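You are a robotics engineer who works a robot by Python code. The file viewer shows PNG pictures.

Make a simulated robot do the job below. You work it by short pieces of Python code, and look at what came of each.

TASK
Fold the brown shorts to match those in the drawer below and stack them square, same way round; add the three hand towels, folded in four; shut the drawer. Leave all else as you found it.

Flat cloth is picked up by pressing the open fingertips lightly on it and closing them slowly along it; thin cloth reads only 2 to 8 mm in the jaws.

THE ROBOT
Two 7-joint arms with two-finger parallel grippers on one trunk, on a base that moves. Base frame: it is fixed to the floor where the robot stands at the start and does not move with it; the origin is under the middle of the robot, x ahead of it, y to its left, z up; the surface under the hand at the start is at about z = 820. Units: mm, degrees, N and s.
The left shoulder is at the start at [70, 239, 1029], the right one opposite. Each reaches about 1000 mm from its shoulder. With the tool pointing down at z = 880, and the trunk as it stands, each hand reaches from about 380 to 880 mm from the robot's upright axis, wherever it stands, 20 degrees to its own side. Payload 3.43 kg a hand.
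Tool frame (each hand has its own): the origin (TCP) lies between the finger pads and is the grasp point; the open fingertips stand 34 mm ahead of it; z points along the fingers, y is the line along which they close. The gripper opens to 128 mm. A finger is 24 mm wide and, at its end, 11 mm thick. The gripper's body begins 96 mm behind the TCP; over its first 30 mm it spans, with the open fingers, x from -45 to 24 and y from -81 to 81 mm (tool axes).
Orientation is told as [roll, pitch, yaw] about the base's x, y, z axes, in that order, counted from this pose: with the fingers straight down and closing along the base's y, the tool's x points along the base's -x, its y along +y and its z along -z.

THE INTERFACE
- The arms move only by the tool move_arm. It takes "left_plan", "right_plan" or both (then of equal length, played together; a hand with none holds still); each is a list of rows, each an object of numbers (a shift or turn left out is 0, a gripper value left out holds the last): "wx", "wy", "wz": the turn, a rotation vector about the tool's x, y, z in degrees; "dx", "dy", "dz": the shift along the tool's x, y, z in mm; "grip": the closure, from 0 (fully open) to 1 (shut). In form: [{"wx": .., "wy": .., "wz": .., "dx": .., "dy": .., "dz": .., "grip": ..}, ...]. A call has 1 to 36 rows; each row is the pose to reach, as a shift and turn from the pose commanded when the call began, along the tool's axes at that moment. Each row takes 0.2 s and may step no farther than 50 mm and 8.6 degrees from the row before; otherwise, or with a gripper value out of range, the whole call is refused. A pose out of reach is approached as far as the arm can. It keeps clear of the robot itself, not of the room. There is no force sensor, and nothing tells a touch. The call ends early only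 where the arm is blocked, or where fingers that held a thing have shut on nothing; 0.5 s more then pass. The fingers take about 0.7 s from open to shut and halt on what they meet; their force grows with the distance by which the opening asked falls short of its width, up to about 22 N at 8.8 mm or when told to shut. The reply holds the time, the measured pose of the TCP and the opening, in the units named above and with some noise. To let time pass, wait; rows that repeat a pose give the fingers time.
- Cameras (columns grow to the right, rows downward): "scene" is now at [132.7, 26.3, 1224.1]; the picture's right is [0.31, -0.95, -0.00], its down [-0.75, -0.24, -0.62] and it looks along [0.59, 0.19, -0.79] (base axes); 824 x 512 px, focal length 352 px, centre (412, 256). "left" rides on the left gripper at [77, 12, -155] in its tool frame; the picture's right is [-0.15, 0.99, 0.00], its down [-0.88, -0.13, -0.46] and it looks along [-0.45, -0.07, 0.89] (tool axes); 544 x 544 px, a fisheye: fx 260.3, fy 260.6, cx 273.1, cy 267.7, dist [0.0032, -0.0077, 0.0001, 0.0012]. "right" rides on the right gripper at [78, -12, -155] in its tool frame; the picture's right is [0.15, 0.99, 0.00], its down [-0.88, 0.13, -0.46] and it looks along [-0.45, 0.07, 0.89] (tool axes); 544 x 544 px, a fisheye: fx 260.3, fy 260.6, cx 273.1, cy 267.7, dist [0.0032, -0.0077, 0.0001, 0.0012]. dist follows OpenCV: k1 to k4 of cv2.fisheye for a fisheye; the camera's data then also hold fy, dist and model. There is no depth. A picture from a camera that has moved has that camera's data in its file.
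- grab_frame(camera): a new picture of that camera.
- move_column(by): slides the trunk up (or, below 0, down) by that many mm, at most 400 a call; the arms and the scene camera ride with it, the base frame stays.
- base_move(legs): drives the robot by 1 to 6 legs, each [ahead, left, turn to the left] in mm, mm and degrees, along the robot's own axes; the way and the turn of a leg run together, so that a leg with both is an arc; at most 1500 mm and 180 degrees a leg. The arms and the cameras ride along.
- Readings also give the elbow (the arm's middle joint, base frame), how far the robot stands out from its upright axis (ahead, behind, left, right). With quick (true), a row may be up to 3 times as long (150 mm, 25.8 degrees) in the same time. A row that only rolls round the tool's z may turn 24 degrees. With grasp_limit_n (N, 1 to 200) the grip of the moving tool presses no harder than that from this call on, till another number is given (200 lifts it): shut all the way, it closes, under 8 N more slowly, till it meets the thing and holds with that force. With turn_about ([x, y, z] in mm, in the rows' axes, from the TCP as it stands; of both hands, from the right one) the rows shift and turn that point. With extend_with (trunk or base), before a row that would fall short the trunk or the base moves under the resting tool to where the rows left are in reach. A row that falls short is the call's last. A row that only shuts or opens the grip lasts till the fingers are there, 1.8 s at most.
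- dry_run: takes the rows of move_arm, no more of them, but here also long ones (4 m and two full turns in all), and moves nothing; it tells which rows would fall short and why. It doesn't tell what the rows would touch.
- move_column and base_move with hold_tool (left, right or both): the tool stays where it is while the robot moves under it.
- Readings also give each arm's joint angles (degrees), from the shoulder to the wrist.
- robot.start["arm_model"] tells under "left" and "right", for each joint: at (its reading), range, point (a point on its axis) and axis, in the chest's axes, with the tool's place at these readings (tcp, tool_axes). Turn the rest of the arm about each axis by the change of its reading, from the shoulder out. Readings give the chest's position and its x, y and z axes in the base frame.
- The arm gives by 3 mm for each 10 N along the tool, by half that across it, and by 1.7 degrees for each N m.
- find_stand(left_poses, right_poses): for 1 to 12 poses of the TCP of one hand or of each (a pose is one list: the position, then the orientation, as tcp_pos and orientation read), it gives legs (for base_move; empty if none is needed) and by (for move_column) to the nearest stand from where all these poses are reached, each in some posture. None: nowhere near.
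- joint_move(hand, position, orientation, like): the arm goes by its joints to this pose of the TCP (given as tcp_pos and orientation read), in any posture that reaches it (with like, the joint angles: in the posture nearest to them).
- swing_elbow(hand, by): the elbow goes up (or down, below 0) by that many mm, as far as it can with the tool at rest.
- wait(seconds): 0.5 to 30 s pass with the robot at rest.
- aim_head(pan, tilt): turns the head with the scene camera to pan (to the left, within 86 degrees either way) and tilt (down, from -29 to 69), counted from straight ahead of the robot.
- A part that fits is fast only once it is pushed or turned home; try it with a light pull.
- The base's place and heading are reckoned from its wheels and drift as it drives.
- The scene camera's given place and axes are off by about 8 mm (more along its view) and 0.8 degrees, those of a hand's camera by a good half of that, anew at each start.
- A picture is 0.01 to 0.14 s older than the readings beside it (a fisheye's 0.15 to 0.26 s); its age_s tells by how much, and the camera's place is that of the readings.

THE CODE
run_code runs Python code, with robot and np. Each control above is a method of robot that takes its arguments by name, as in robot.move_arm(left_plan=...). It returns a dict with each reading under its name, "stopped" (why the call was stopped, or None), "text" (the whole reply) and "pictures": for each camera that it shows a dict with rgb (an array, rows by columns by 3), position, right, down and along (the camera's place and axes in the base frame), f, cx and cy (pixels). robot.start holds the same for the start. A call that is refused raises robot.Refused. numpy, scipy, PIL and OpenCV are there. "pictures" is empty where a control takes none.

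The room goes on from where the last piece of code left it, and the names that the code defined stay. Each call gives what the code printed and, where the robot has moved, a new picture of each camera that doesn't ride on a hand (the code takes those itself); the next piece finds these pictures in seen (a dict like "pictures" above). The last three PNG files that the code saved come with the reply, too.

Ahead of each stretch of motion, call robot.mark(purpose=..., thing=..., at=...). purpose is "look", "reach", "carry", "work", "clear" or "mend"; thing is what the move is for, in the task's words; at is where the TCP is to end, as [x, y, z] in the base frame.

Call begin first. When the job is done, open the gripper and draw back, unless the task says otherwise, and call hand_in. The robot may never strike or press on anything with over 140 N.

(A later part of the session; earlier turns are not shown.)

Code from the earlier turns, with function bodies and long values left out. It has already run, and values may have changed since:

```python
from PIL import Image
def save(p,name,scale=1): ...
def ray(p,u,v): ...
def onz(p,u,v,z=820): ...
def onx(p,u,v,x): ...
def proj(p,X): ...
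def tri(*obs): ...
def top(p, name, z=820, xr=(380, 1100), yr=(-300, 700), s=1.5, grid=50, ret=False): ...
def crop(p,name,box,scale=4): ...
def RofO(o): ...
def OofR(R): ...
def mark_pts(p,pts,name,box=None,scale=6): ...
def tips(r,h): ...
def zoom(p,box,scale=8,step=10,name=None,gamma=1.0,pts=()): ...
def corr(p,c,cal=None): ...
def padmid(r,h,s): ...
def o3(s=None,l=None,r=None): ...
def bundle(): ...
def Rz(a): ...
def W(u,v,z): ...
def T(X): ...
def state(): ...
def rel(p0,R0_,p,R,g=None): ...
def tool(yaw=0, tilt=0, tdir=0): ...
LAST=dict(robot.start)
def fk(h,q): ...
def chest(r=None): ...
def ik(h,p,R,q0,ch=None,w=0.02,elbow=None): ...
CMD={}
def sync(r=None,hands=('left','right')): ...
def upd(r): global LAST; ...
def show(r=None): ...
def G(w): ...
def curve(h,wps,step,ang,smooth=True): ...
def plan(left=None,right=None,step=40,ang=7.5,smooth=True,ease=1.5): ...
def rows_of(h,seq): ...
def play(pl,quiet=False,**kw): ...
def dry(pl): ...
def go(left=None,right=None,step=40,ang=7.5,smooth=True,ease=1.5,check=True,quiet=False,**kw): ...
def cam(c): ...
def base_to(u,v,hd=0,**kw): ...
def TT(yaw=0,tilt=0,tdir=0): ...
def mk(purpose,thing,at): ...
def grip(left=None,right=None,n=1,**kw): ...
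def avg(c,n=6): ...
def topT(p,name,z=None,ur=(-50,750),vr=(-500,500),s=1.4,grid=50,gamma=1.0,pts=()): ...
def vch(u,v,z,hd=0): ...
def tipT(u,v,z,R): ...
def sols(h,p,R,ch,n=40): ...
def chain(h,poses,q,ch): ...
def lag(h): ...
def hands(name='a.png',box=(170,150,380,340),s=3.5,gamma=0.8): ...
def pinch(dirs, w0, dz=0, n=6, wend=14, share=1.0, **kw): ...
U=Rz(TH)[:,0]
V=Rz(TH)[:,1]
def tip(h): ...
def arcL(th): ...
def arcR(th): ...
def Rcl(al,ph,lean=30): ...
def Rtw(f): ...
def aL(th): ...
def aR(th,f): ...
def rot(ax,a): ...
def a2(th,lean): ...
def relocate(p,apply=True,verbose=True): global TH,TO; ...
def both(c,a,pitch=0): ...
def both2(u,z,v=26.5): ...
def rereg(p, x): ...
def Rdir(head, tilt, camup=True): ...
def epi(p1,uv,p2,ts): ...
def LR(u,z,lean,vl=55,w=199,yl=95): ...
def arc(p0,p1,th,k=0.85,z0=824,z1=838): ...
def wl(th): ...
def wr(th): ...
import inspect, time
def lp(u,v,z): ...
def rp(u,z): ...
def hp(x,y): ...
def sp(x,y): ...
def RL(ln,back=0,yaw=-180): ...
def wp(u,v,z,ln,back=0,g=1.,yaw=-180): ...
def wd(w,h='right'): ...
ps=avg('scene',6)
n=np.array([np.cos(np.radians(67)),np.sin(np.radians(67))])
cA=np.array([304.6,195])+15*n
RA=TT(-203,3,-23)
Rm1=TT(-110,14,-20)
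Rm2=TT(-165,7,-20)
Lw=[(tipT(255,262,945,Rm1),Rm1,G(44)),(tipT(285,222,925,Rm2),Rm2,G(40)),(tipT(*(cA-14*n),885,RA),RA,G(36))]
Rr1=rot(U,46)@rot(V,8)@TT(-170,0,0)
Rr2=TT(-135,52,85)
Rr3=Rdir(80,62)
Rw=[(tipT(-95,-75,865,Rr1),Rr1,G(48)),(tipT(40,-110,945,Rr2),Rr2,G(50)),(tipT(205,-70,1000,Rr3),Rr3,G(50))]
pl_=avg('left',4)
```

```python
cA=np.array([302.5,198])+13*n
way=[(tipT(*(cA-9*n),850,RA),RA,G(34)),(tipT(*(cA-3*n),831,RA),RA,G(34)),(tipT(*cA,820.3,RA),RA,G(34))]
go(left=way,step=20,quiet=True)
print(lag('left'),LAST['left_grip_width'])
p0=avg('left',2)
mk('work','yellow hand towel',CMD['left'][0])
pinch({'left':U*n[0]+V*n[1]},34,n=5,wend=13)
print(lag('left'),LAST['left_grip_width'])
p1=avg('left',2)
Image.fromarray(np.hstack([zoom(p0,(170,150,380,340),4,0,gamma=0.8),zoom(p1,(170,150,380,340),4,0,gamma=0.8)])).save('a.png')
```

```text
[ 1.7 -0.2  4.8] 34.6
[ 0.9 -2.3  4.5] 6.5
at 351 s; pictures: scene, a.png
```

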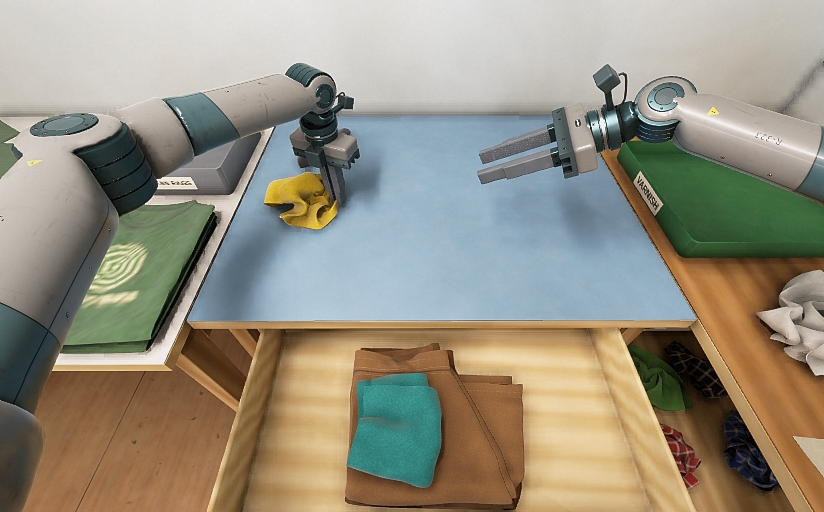

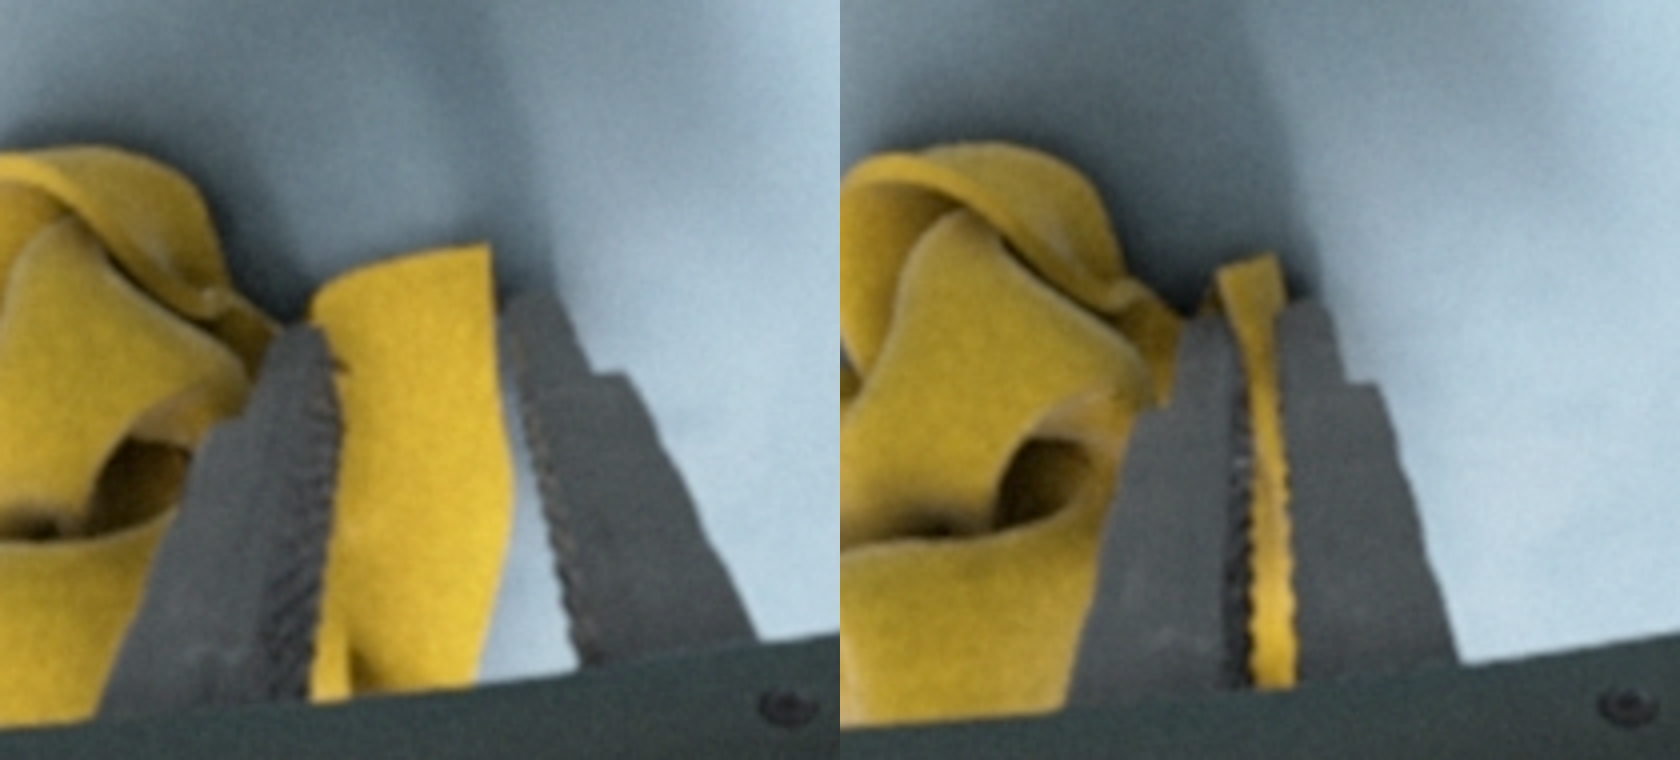

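```python
t0=T(CMD['left'][0]+CMD['left'][1][:,2]*34)
def lw(u,v,z,yaw,tl,td=0,g=1.): R=TT(yaw,tl,td);return (tipT(u,v,z,R),R,g)
way=[lw(t0[0]-3,t0[1],865,-201,4,-20),lw(290,215,990,-170,14,-15),lw(265,195,1120,-125,25,-10),lw(245,160,1245,-90,34,-8)]
print([wd(w,'left') for w in way])
mk('carry','yellow hand towel',way[-1][0])
go(left=way,step=36,ang=7.5)
robot.wait(seconds=1.0)
pr_=avg('right',3);ps=avg('scene',3)
zoom(pr_,(60,0,480,380),2.8,20,'a.png',gamma=0.8)
Image.fromarray(np.asarray(ps['rgb']).astype(np.uint8)).resize((1648,1024),Image.BICUBIC).save('s.png')
```

```text
[688, 622, 573, 567]
left T [ 227.4  163.5 1272.6] o [ 33.6  -4.5 -91.5] w 4.4 q [113.  29. -78.  95.  83. -94. -24.] elbowT [ -29.  471. 1340.]
right T [ 200.   -99.3 1015.8] o [  -0.4   62.2 -100.3] w 48.4 q [ 81.  54. -84.  97. -46.  44. -59.] elbowT [-107. -512. 1138.]
t 355.5 baseT [-459.7   52.9] -0.3 chest z 1178.3 stopped None
at 360 s; pictures: scene, a.png, s.png
```

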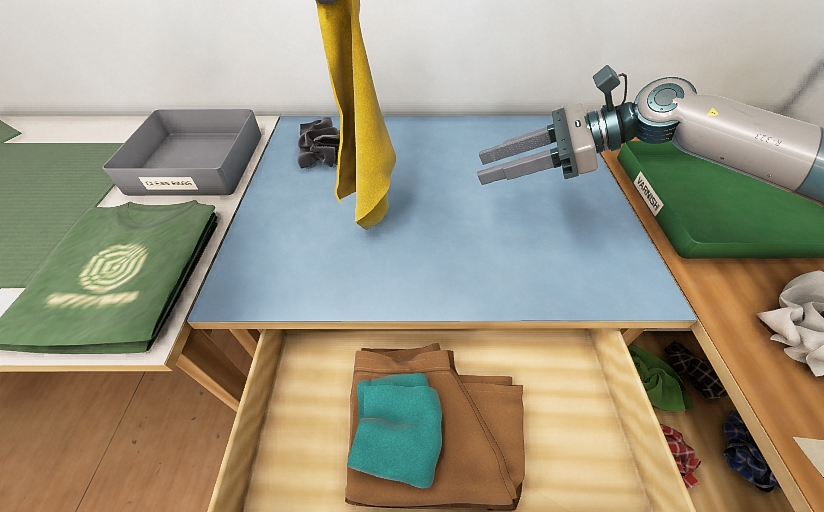

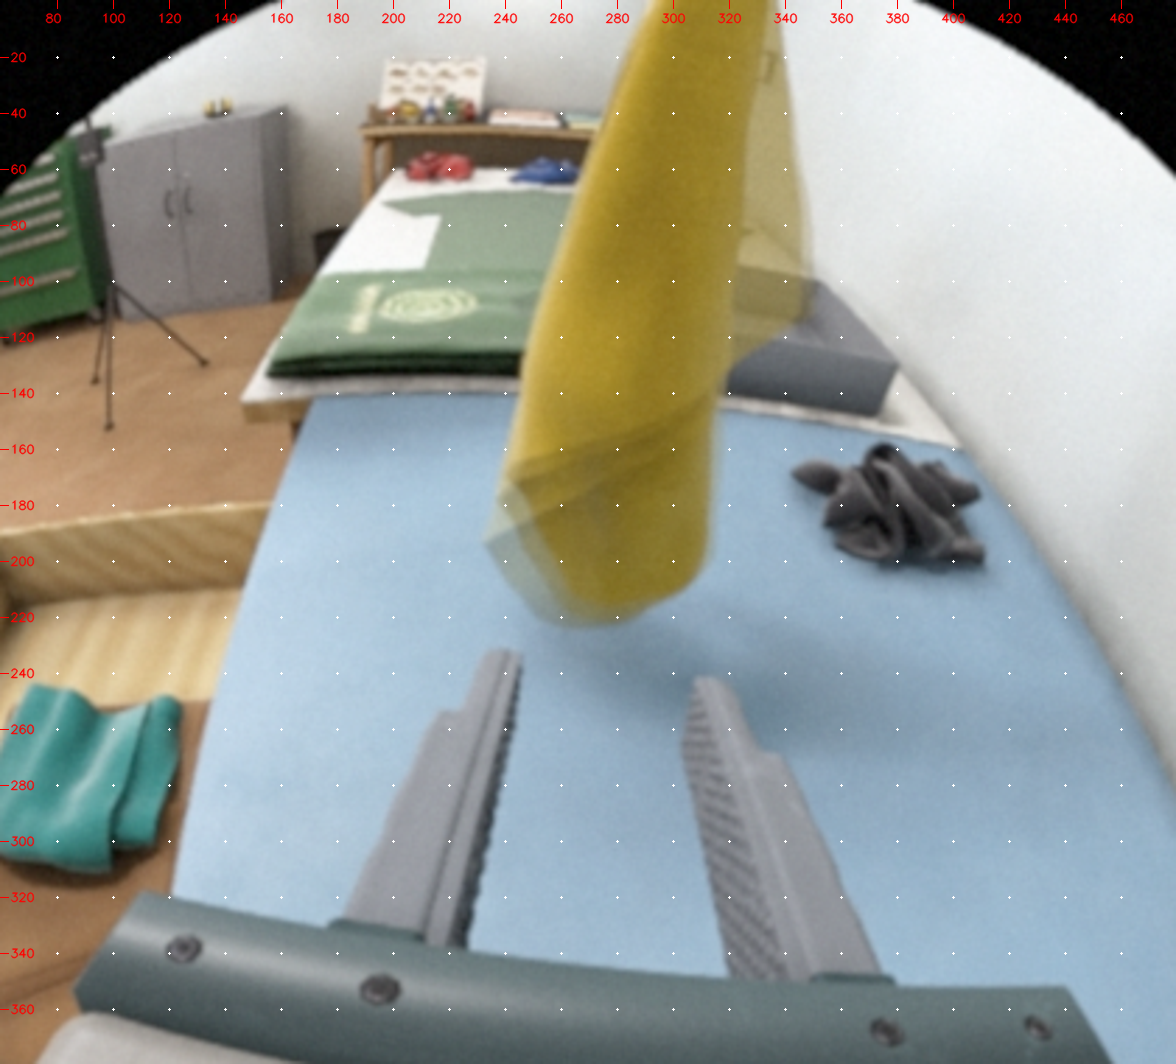

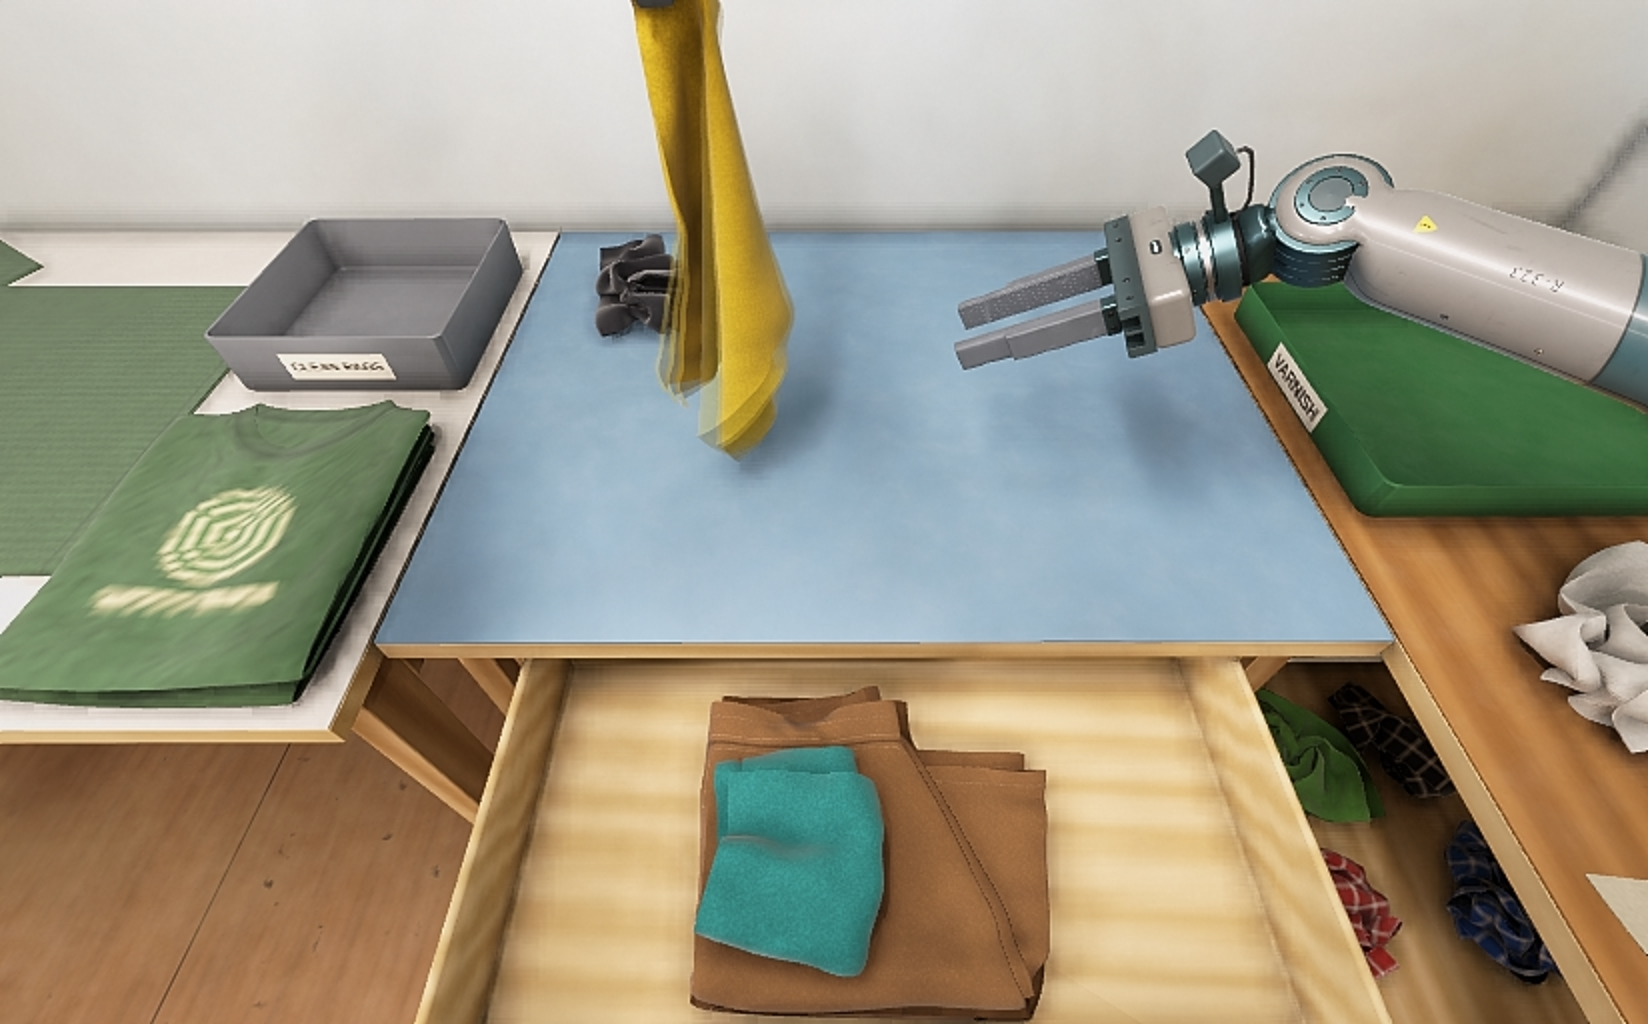

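```python
time.sleep(2.5)
ps=cam('scene');pr_=cam('right');pl_=cam('left')
zoom(pr_,(190,0,400,260),4,10,'a.png',gamma=0.8)
zoom(ps,(290,0,430,250),4.4,10,'b.png',gamma=0.8)
zoom(pl_,(100,60,450,380),3,20,'c.png',gamma=0.8)
```

```text
at 361 s; pictures: a.png, b.png, c.png
```

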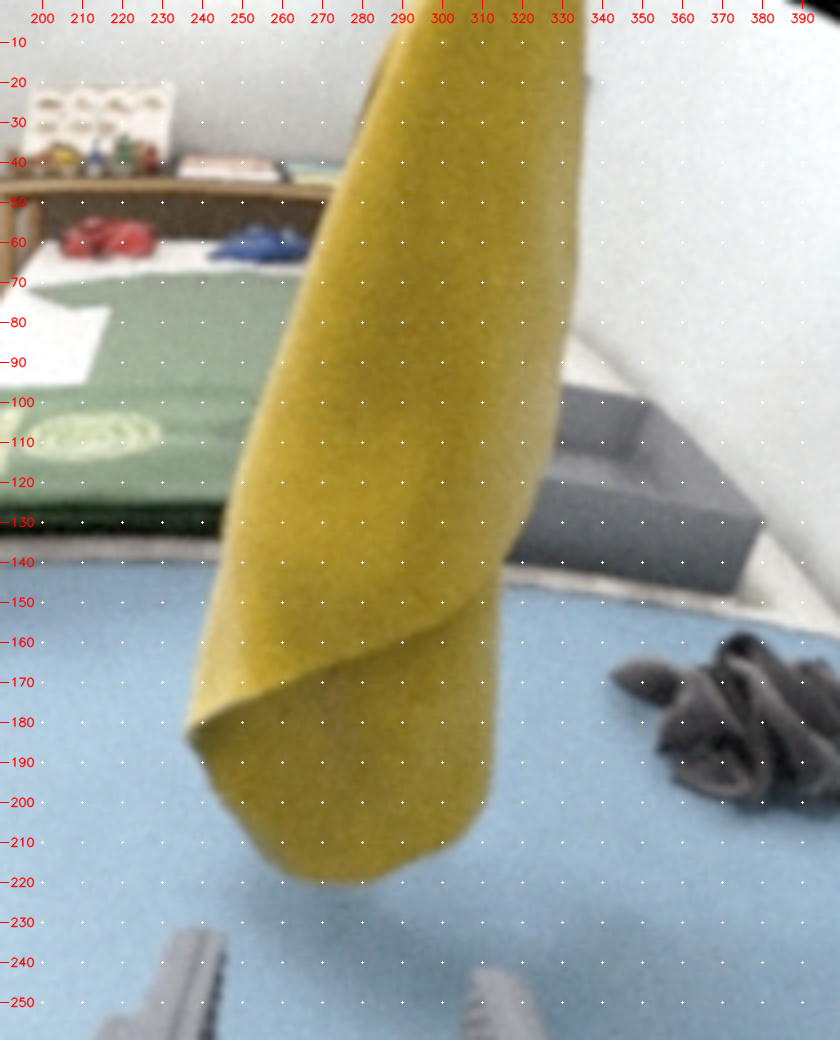

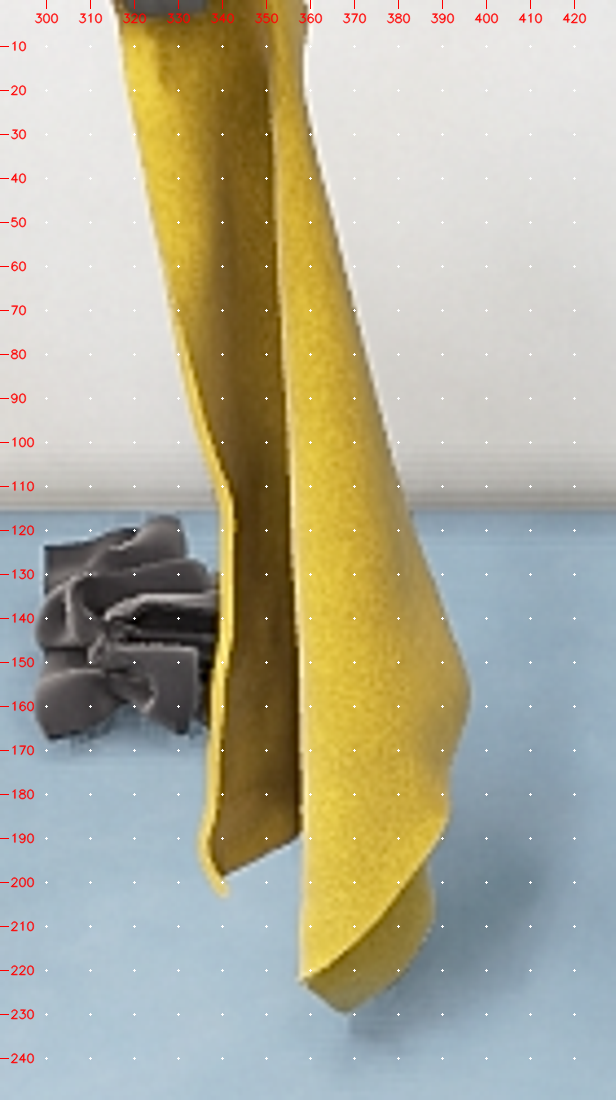

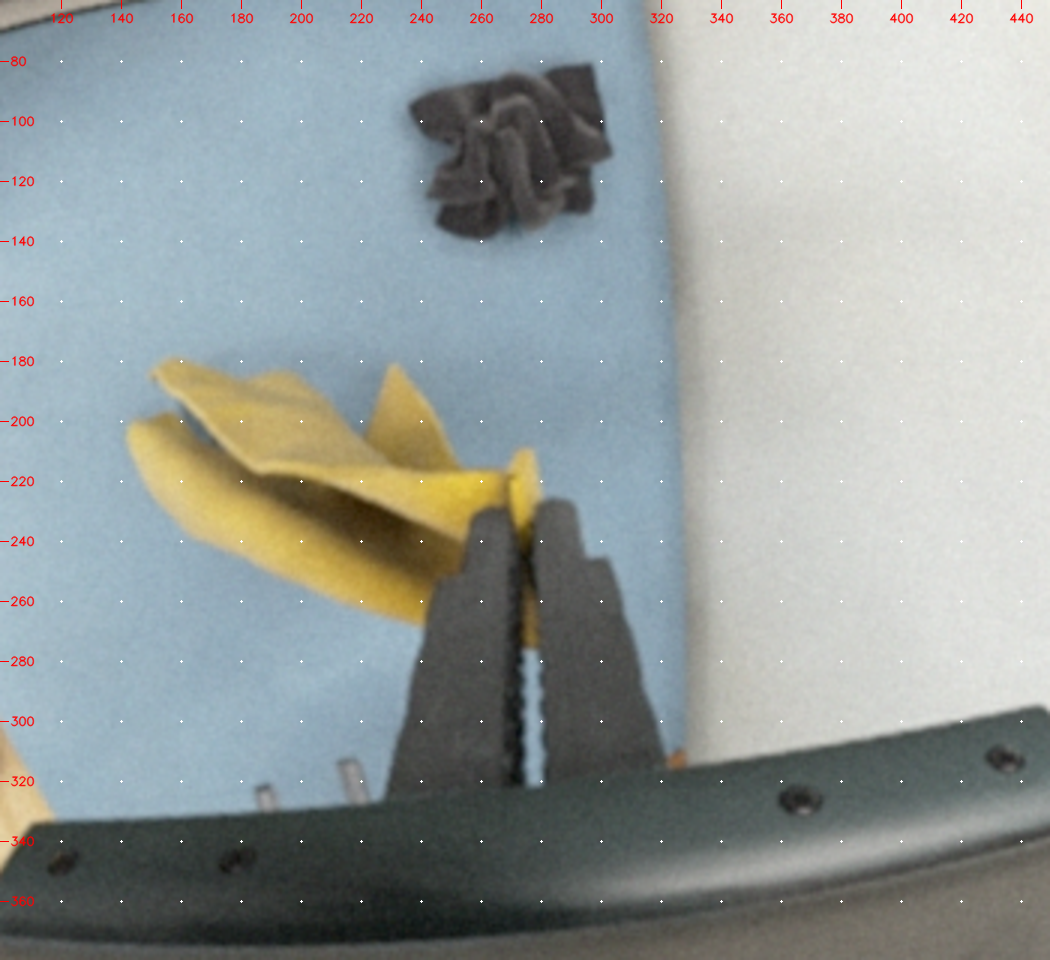

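```python
tp=T(CMD['left'][0]+CMD['left'][1][:,2]*34);print(tp)
for nm,ob in [('B',[(ps,340.5,202),(pl_,150,184)]),('B rim bulge',[(ps,336,191),(pl_,157,179)]),('rim kink',[(ps,342,113),(pl_,185,216.5)]),('lobe tip',[(ps,358,222),(pr_,236,183)]),('lobe tip L',[(ps,358,222),(pl_,143,200)]),('tail',[(ps,368,229.5),(pr_,268,220)]),('lobe right',[(ps,391,185),(pr_,301,154)]),('lobe far',[(ps,396,157),(pr_,327,115)])]:
    X,e=tri(*ob);print(nm,T(X),e,round(np.linalg.norm(T(X)-tp)))
for z in(1000,975,950,920): X=T(onz(pl_,231,181,z));print('C',X,round(np.linalg.norm(X-tp)))
for z in(940,900,880): X=T(onz(pl_,193,183,z));print('mid',X,round(np.linalg.norm(X-tp)))
```

```text
[ 245.  160. 1245.]
B [199.4 188.  923.4] [0.2, 0.2] 326
B rim bulge [211.5 195.1 940.6] [0.1, 0.1] 308
rim kink [ 211.8  159.3 1096.6] [0.2, 0.2] 152
lobe tip [178.1 156.5 892.1] [1.3, 1.3] 359
lobe tip L [181.8 157.4 886.5] [0.6, 0.6] 364
tail [240.5 150.9 808.3] [2.7, 2.7] 437
lobe right [244.6  98.2 963.8] [29.0, 29.0] 288
lobe far [ 256.    82.4 1027. ] [34.6, 34.6] 232
C [ 322.3  164.4 1000. ] 257
C [333.  159.1 975. ] 284
C [343.8 153.8 950. ] 311
C [356.7 147.4 920. ] 344
mid [273.5 168.3 940. ] 306
mid [284.3 161.3 900. ] 347
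mid [289.6 157.7 880. ] 368
at 361 s; pictures: none, as the robot has not moved
```

```python
def rw(u,v,z,hd,tl,g): R=Rdir(hd,tl);return (tipT(u,v,z,R),R,g)
way=[rw(145,20,985,55,68,G(46)),rw(125,130,962,20,78,G(42)),rw(165,191,951,2,82,G(40))]
print([wd(w) for w in way])
mk('reach','yellow hand towel',rw(235,190,945,2,82,0)[0])
go(right=way,step=40,ang=7.5)
ps=cam('scene');pr_=avg('right',2);pl_=cam('left')
zoom(pr_,(170,60,400,350),3.6,10,'a.png',gamma=0.8,pts=[W(199,188,923),W(211,195,940)])
zoom(pl_,(60,120,320,330),4,20,'c.png',gamma=0.8)
```

```text
[407, 393, 512]
DRY: right hand would fall short: row 8, 9, 10, 11, 12, 13 (row 8: joint 5 at its end (1 is at the shoulder); short by 23.0 mm and 6.0 degrees; another posture of the arm reaches the last pose; with extend_with the robot looks for a place from which the rows are in reach)
Traceback (most recent call last):
  File "code120", line 6, in <module>
    go(right=way,step=40,ang=7.5)
    ~~^^^^^^^^^^^^^^^^^^^^^^^^^^^
  File "code10", line 84, in go
    if check and not dry(pl): raise RuntimeError('out of reach')
                              ^^^^^^^^^^^^^^^^^^^^^^^^^^^^^^^^^^
RuntimeError: out of reach
at 361 s; pictures: scene
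```

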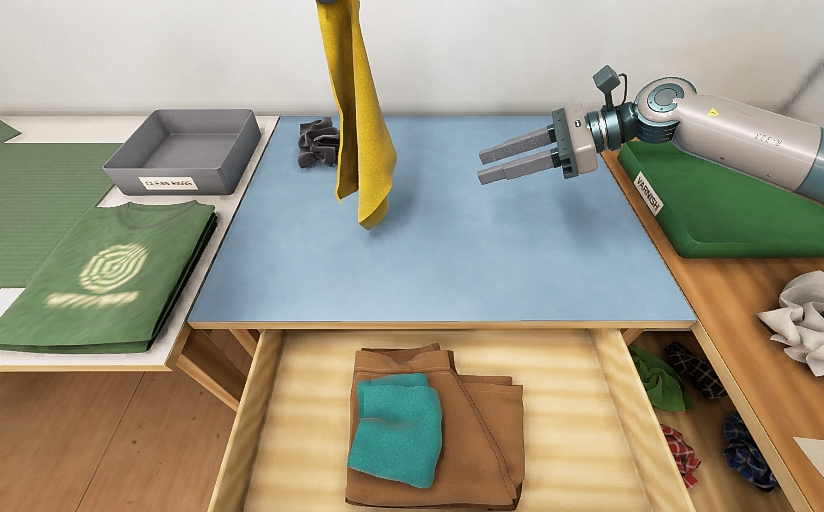

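```python
Lw=[lw(245,145,1260,-60,34,22),lw(245,130,1268,-30,34,52)]
Rw=[rw(165,-15,988,70,72,G(44)),rw(158,46,978,60,82,G(40))]
print([wd(w) for w in Rw])
mk('reach','yellow hand towel',rw(210,139,968,60,82,0)[0])
go(left=Lw,right=Rw,step=30,ang=5,ease=2.5)
time.sleep(3)
ps=cam('scene');pr_=cam('right');pl_=cam('left')
zoom(pr_,(170,30,400,320),3.6,10,'a.png',gamma=0.8)
zoom(ps,(310,0,450,250),4.4,10,'b.png',gamma=0.8)
zoom(pl_,(60,120,320,330),4,20,'c.png',gamma=0.8)
```

```text
[489, 453]
left T [ 234.1  114.9 1295.9] o [ 33.6  -4.3 -31.4] w 4.7 q [ 131.    3. -110.   66.  101. -103.   22.] elbowT [ -55.  281. 1452.]
right T [141.   16.6 983.1] o [  -0.4   81.9 -120.6] w 39.3 q [  90.   46. -118.  122.  -53.  -24.  -48.] elbowT [ -70. -478. 1161.]
t 365.1 baseT [-459.7   52.9] -0.3 chest z 1177.3 stopped None
at 366 s; pictures: scene, a.png, b.png, c.png
```

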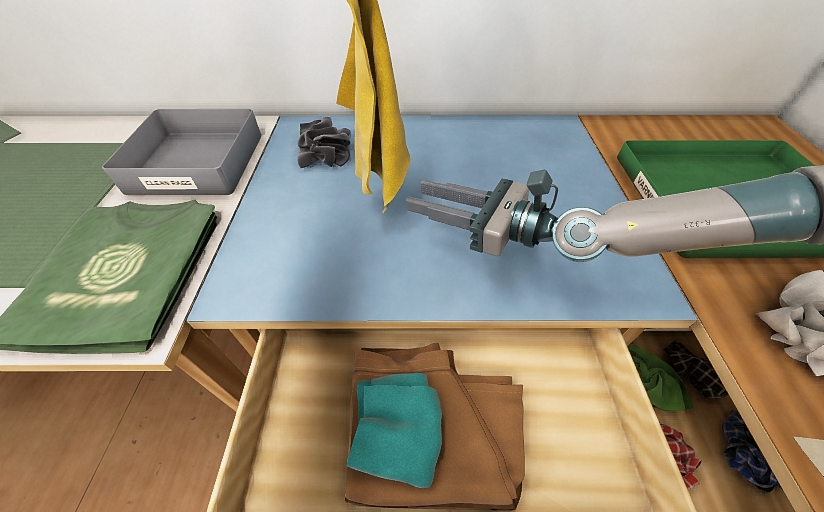

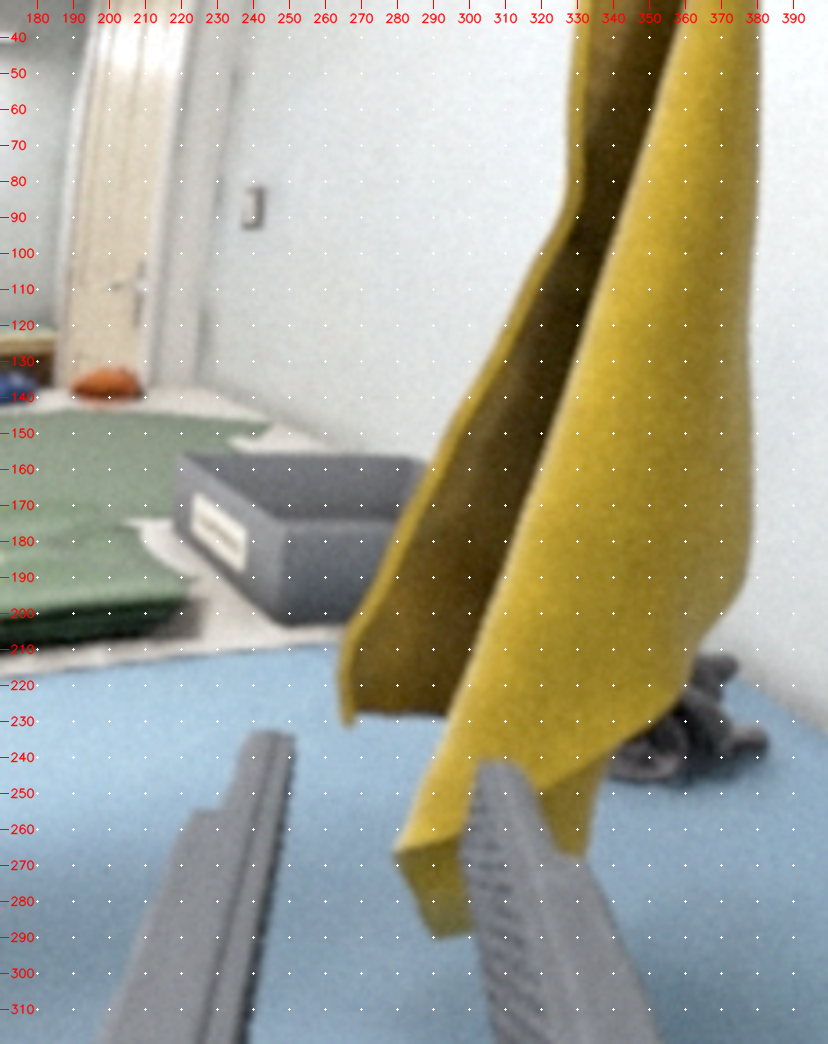

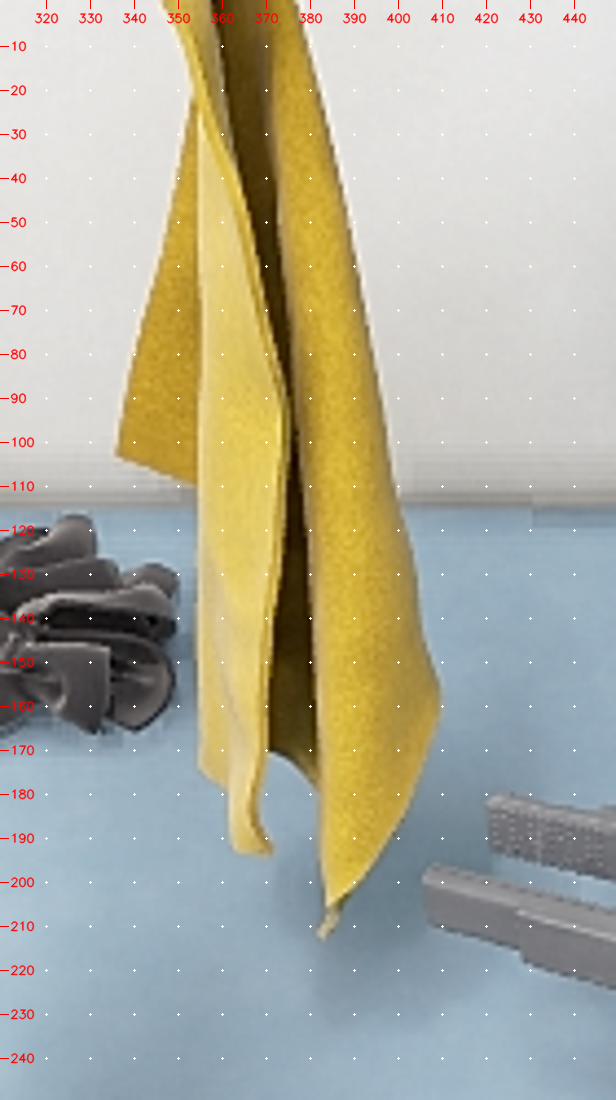

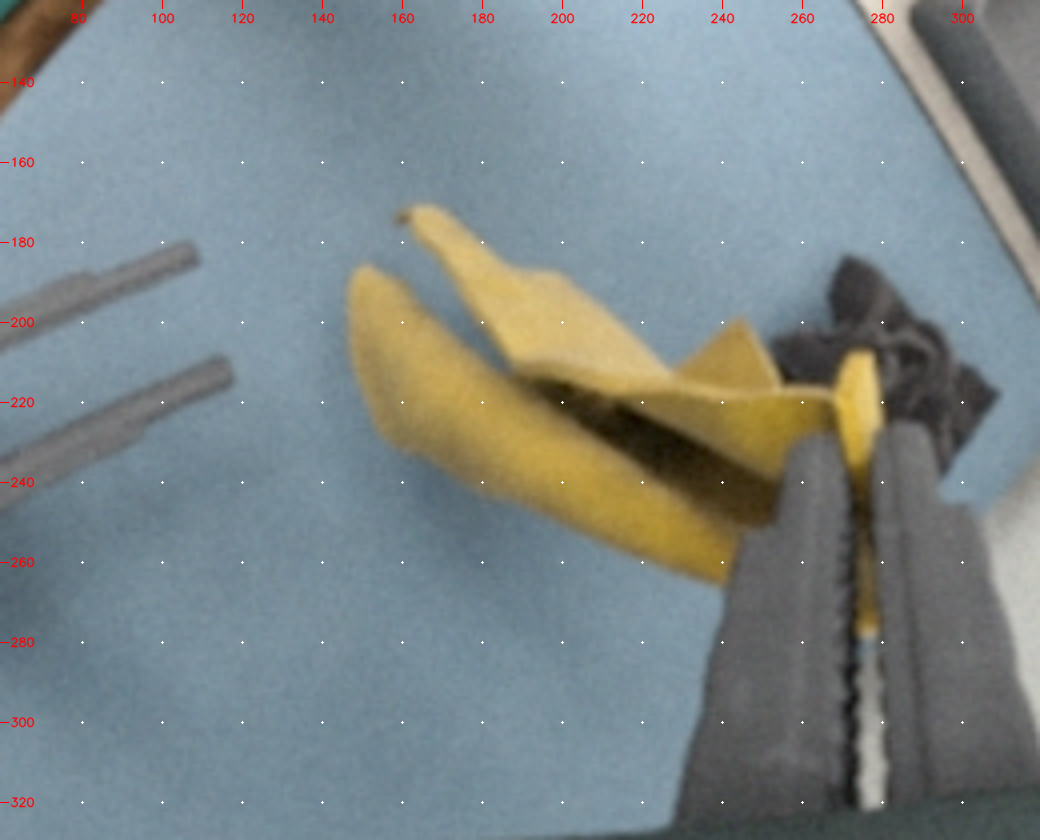

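```python
ps=cam('scene');pr_=cam('right');pl_=cam('left')
tp=T(CMD['left'][0]+CMD['left'][1][:,2]*34)
for nm,ob in [('B',[(ps,371.5,193.5),(pl_,158.5,174),(pr_,266.5,231.5)]),('rim up',[(ps,367,183),(pr_,264.5,213)]),('rim up2',[(ps,369.5,160),(pr_,281,177)]),('bottom in',[(ps,362,192.5),(pl_,168,171)]),('bottom in2',[(ps,355,175),(pl_,198,187.5)]),('lobe tip',[(ps,384,206),(pr_,279,266),(pl_,151,186)]),('C',[(ps,336,103),(pl_,245,199)])]:
    X,e=tri(*ob);print(nm,T(X),e,round(np.linalg.norm(T(X)-tp)))
zoom(pr_,(220,150,340,300),7,10,'a.png',gamma=0.8)
```

```text
B [197.4 126.3 946. ] [1.2, 0.8, 0.8] 326
rim up [195.3 131.2 969.4] [1.4, 1.4] 303
rim up2 [ 203.5  123.2 1013.6] [0.6, 0.6] 258
bottom in [207.6 144.3 938.9] [0.5, 0.5] 332
bottom in2 [277.3 165.8 926.8] [1.0, 1.0] 345
lobe tip [208.3 104.8 907.6] [2.8, 2.4, 1.4] 363
C [ 302.1  185.6 1066.4] [0.0, 0.0] 217
at 366 s; pictures: a.png
```

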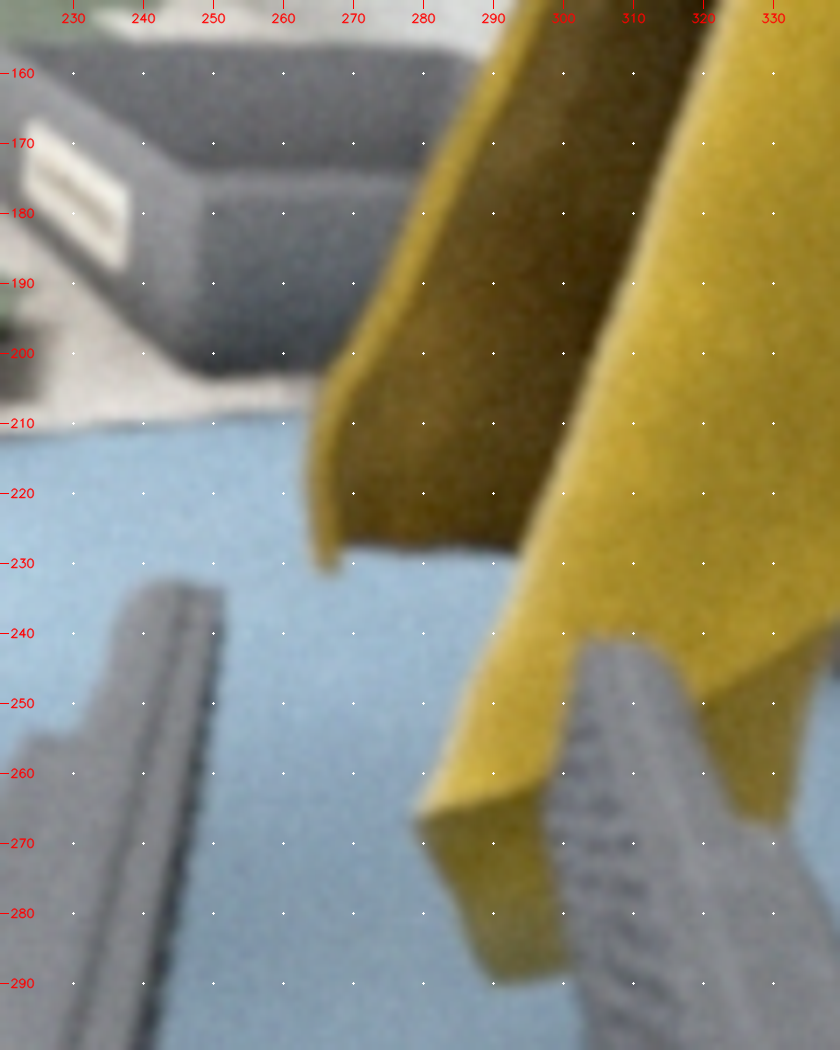

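```python
hd=50;dv=np.array([np.cos(np.radians(hd)),np.sin(np.radians(hd))]);tg=np.array([211.5,151.])
way=[rw(*(tg-62*dv),973,hd+2,82,G(32)),rw(*tg,964,hd,82,G(30))]
mk('reach','yellow hand towel',way[-1][0])
go(right=way,step=22,ang=5)
ps=cam('scene');pr_=cam('right');pl_=cam('left')
zoom(pr_,(200,120,360,320),5,10,'a.png',gamma=0.7)
zoom(ps,(330,110,450,250),6,10,'b.png',gamma=0.8)
zoom(pl_,(100,140,260,260),6,10,'c.png',gamma=0.8)
```

```text
left T [ 234.2  115.3 1295.6] o [ 33.6  -4.3 -31.5] w 4.7 q [ 131.    3. -110.   66.  101. -103.   22.] elbowT [ -55.  281. 1453.]
right T [189.8 125.8 968.9] o [  -1.6   82.1 -131.6] w 31.2 q [  91.   26. -121.  115.  -32.  -44.  -58.] elbowT [  12. -349. 1167.]
t 367.8 baseT [-459.7   52.9] -0.3 chest z 1177.8 stopped None
at 368 s; pictures: scene, a.png, b.png, c.png
```

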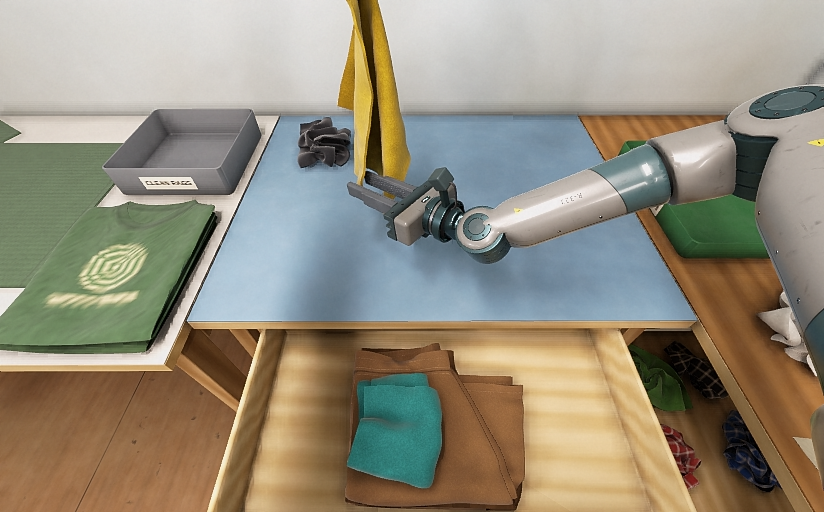

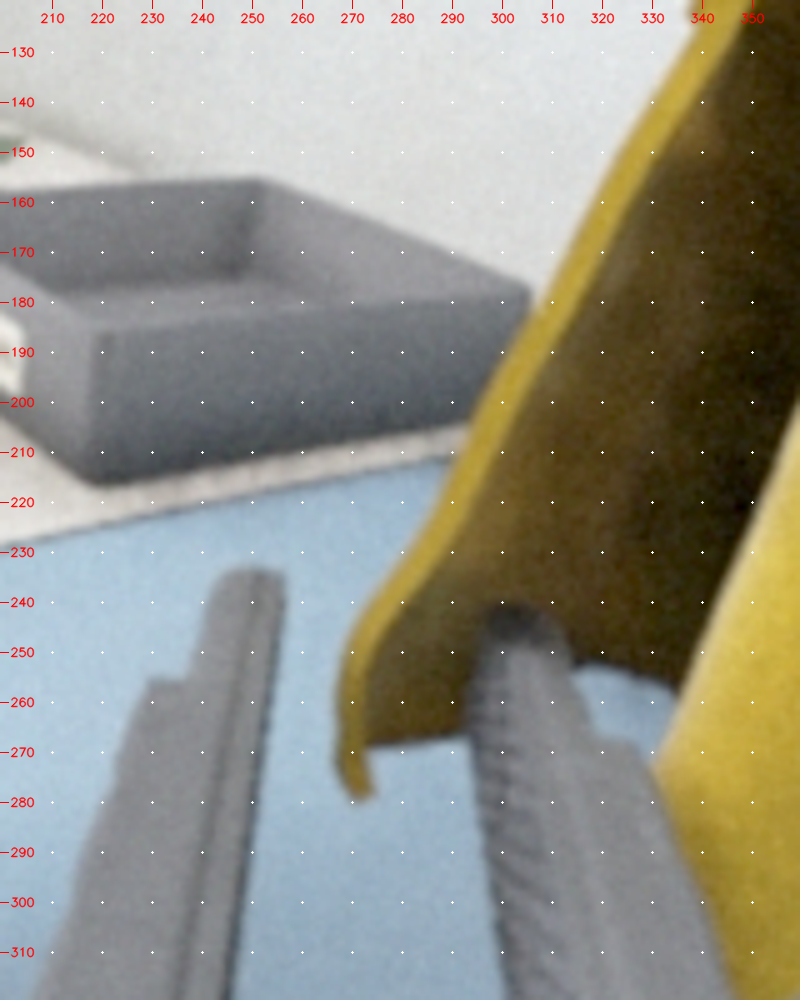

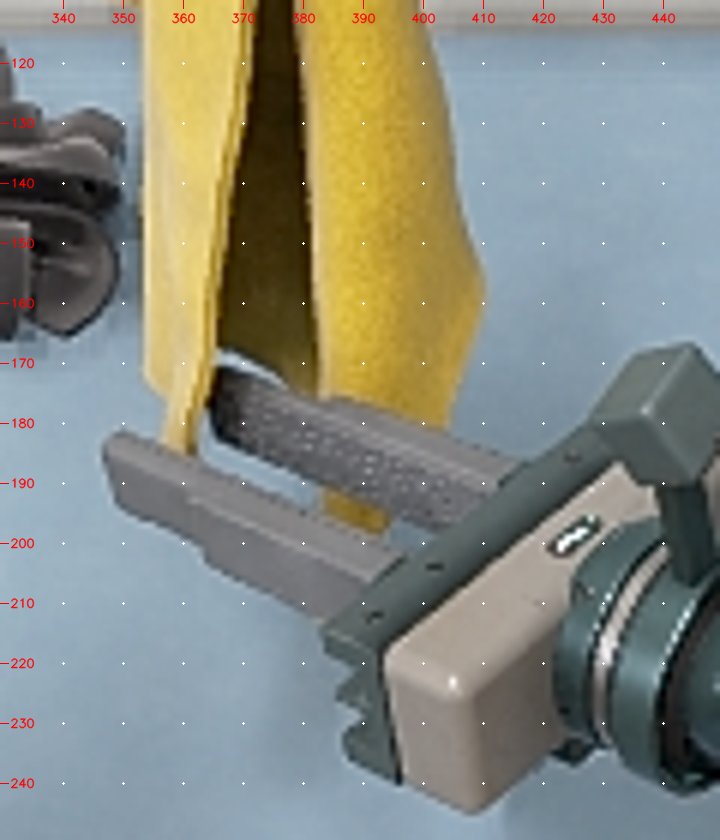

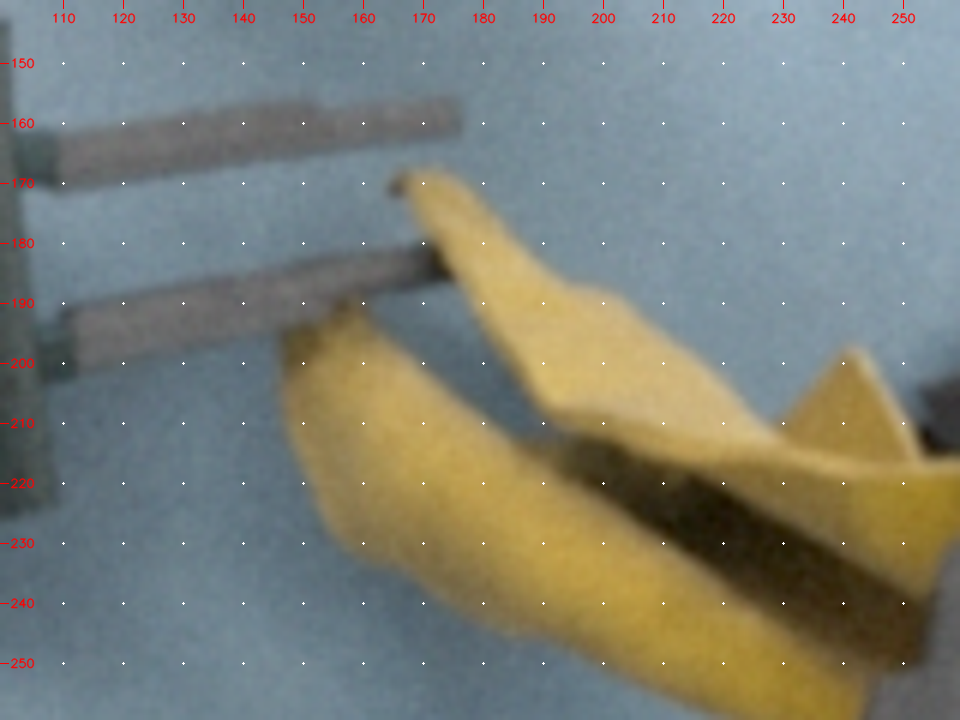

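```python
Rg=CMD['right'][1];d=Rg[:,1]*(1 if Rg[:,1]@V<0 else -1)
mk('reach','yellow hand towel',CMD['right'][0]+d*10)
pinch({'right':d},30,n=3,wend=13,share=0.8)
print(LAST['right_grip_width'],LAST['left_grip_width'])
ps=cam('scene');pr_=cam('right');pl_=cam('left')
zoom(pr_,(200,160,360,320),5,10,'a.png',gamma=0.7)
zoom(ps,(330,130,430,230),7,10,'b.png',gamma=0.8)
print(T(CMD['right'][0]+CMD['right'][1][:,2]*34))
```

```text
4.4 4.7
[219.2 144.6 964. ]
at 370 s; pictures: scene, a.png, b.png
```

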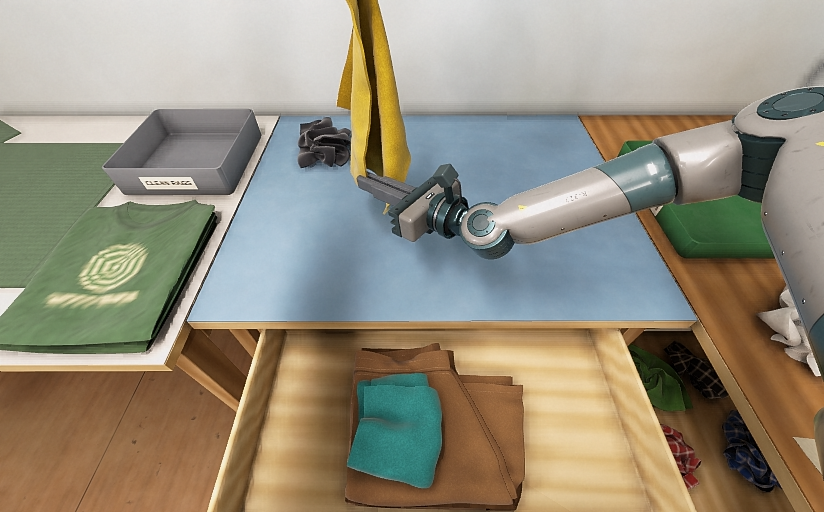

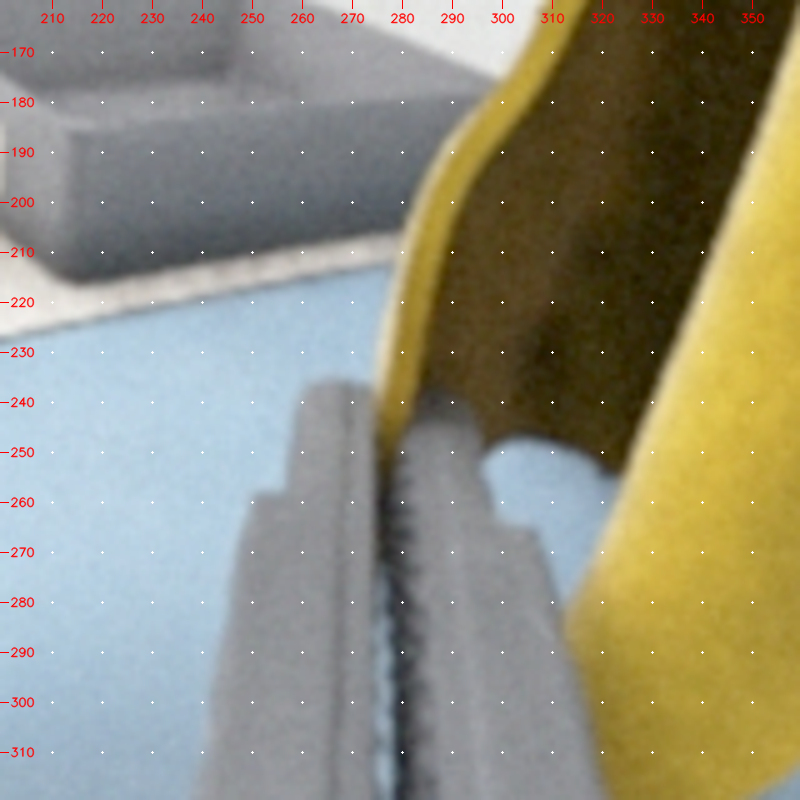

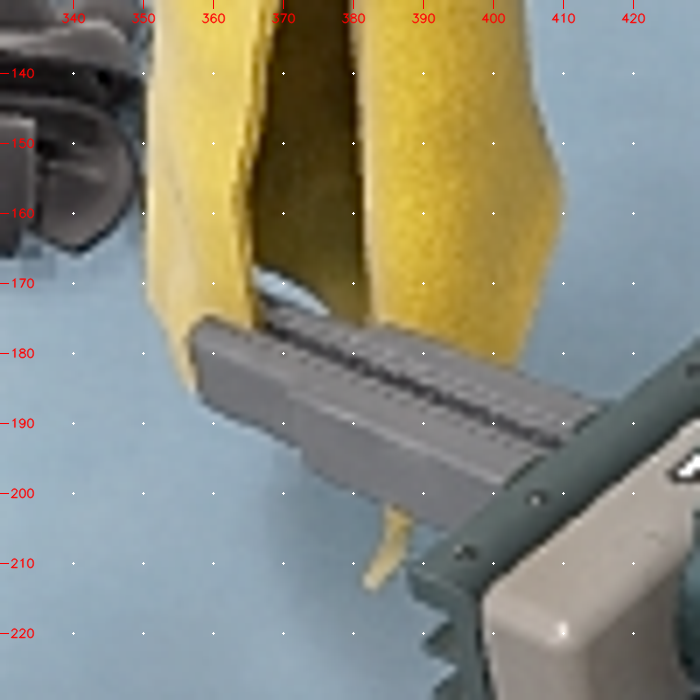

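```python
def hw(u,v,z,R,g=1.): return (tipT(u,v,z,R),R,g)
def RLf(fw,side=48): return rot(V,-fw)@Rdir(-90,side)
def RRf(fw,side=15): return rot(V,-fw)@Rdir(90,side)
Lw=[lw(245,150,1265,10,28,20),lw(245,180,1222,50,32,-45),hw(245,200,1140,RLf(15))]
Rw=[hw(205,50,990,Rdir(68,68)),hw(225,-45,1042,rot(V,-6)@Rdir(84,44)),hw(245,-92,1140,RRf(15))]
pl=plan(left=Lw,right=Rw,step=30,ang=6.5,ease=2)
ds=[round(np.linalg.norm((a[0]+a[1][:,2]*34)-(b[0]+b[1][:,2]*34))) for a,b in zip(pl['left'],pl['right'])]
print(ds,dry(pl))
```

```text
[304, 301, 299, 297, 296, 295, 295, 295, 295, 295, 294, 293, 292, 292, 291, 290, 289, 288, 286, 285, 283, 283, 284, 286, 290, 292] True
at 370 s; pictures: scene
```

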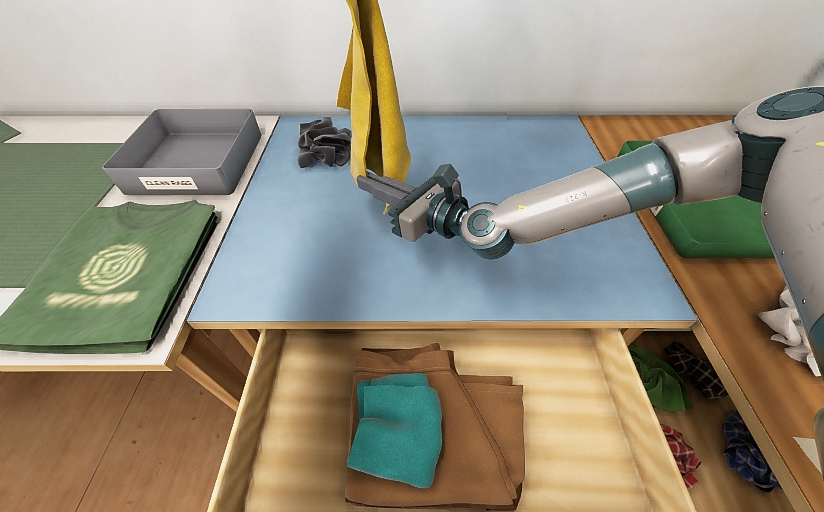

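```python
mk('work','yellow hand towel',Rw[-1][0])
play(pl)
time.sleep(2.5)
ps=cam('scene');pr_=cam('right');pl_=cam('left')
Image.fromarray(np.hstack([zoom(pl_,(60,60,480,400),2.1,0,gamma=0.8),zoom(pr_,(60,60,480,400),2.1,0,gamma=0.8)])).save('a.png')
zoom(ps,(270,20,560,260),4.4,20,'b.png',gamma=0.8)
```

```text
left T [ 239.8  226.1 1161.3] o [-21.9  46.1  74. ] w 4.7 q [108.  48. -98.  87. 136. -58. 114.] elbowT [ -86.  587. 1272.]
right T [ 236.7  -99.8 1171.4] o [ 15.6  14.4 -86.1] w 3.9 q [ 132.   30. -124.   88.  -54.   61.  -47.] elbowT [ -87. -379. 1420.]
t 376.9 baseT [-459.7   52.9] -0.3 chest z 1177.5 stopped None
at 378 s; pictures: scene, a.png, b.png
```

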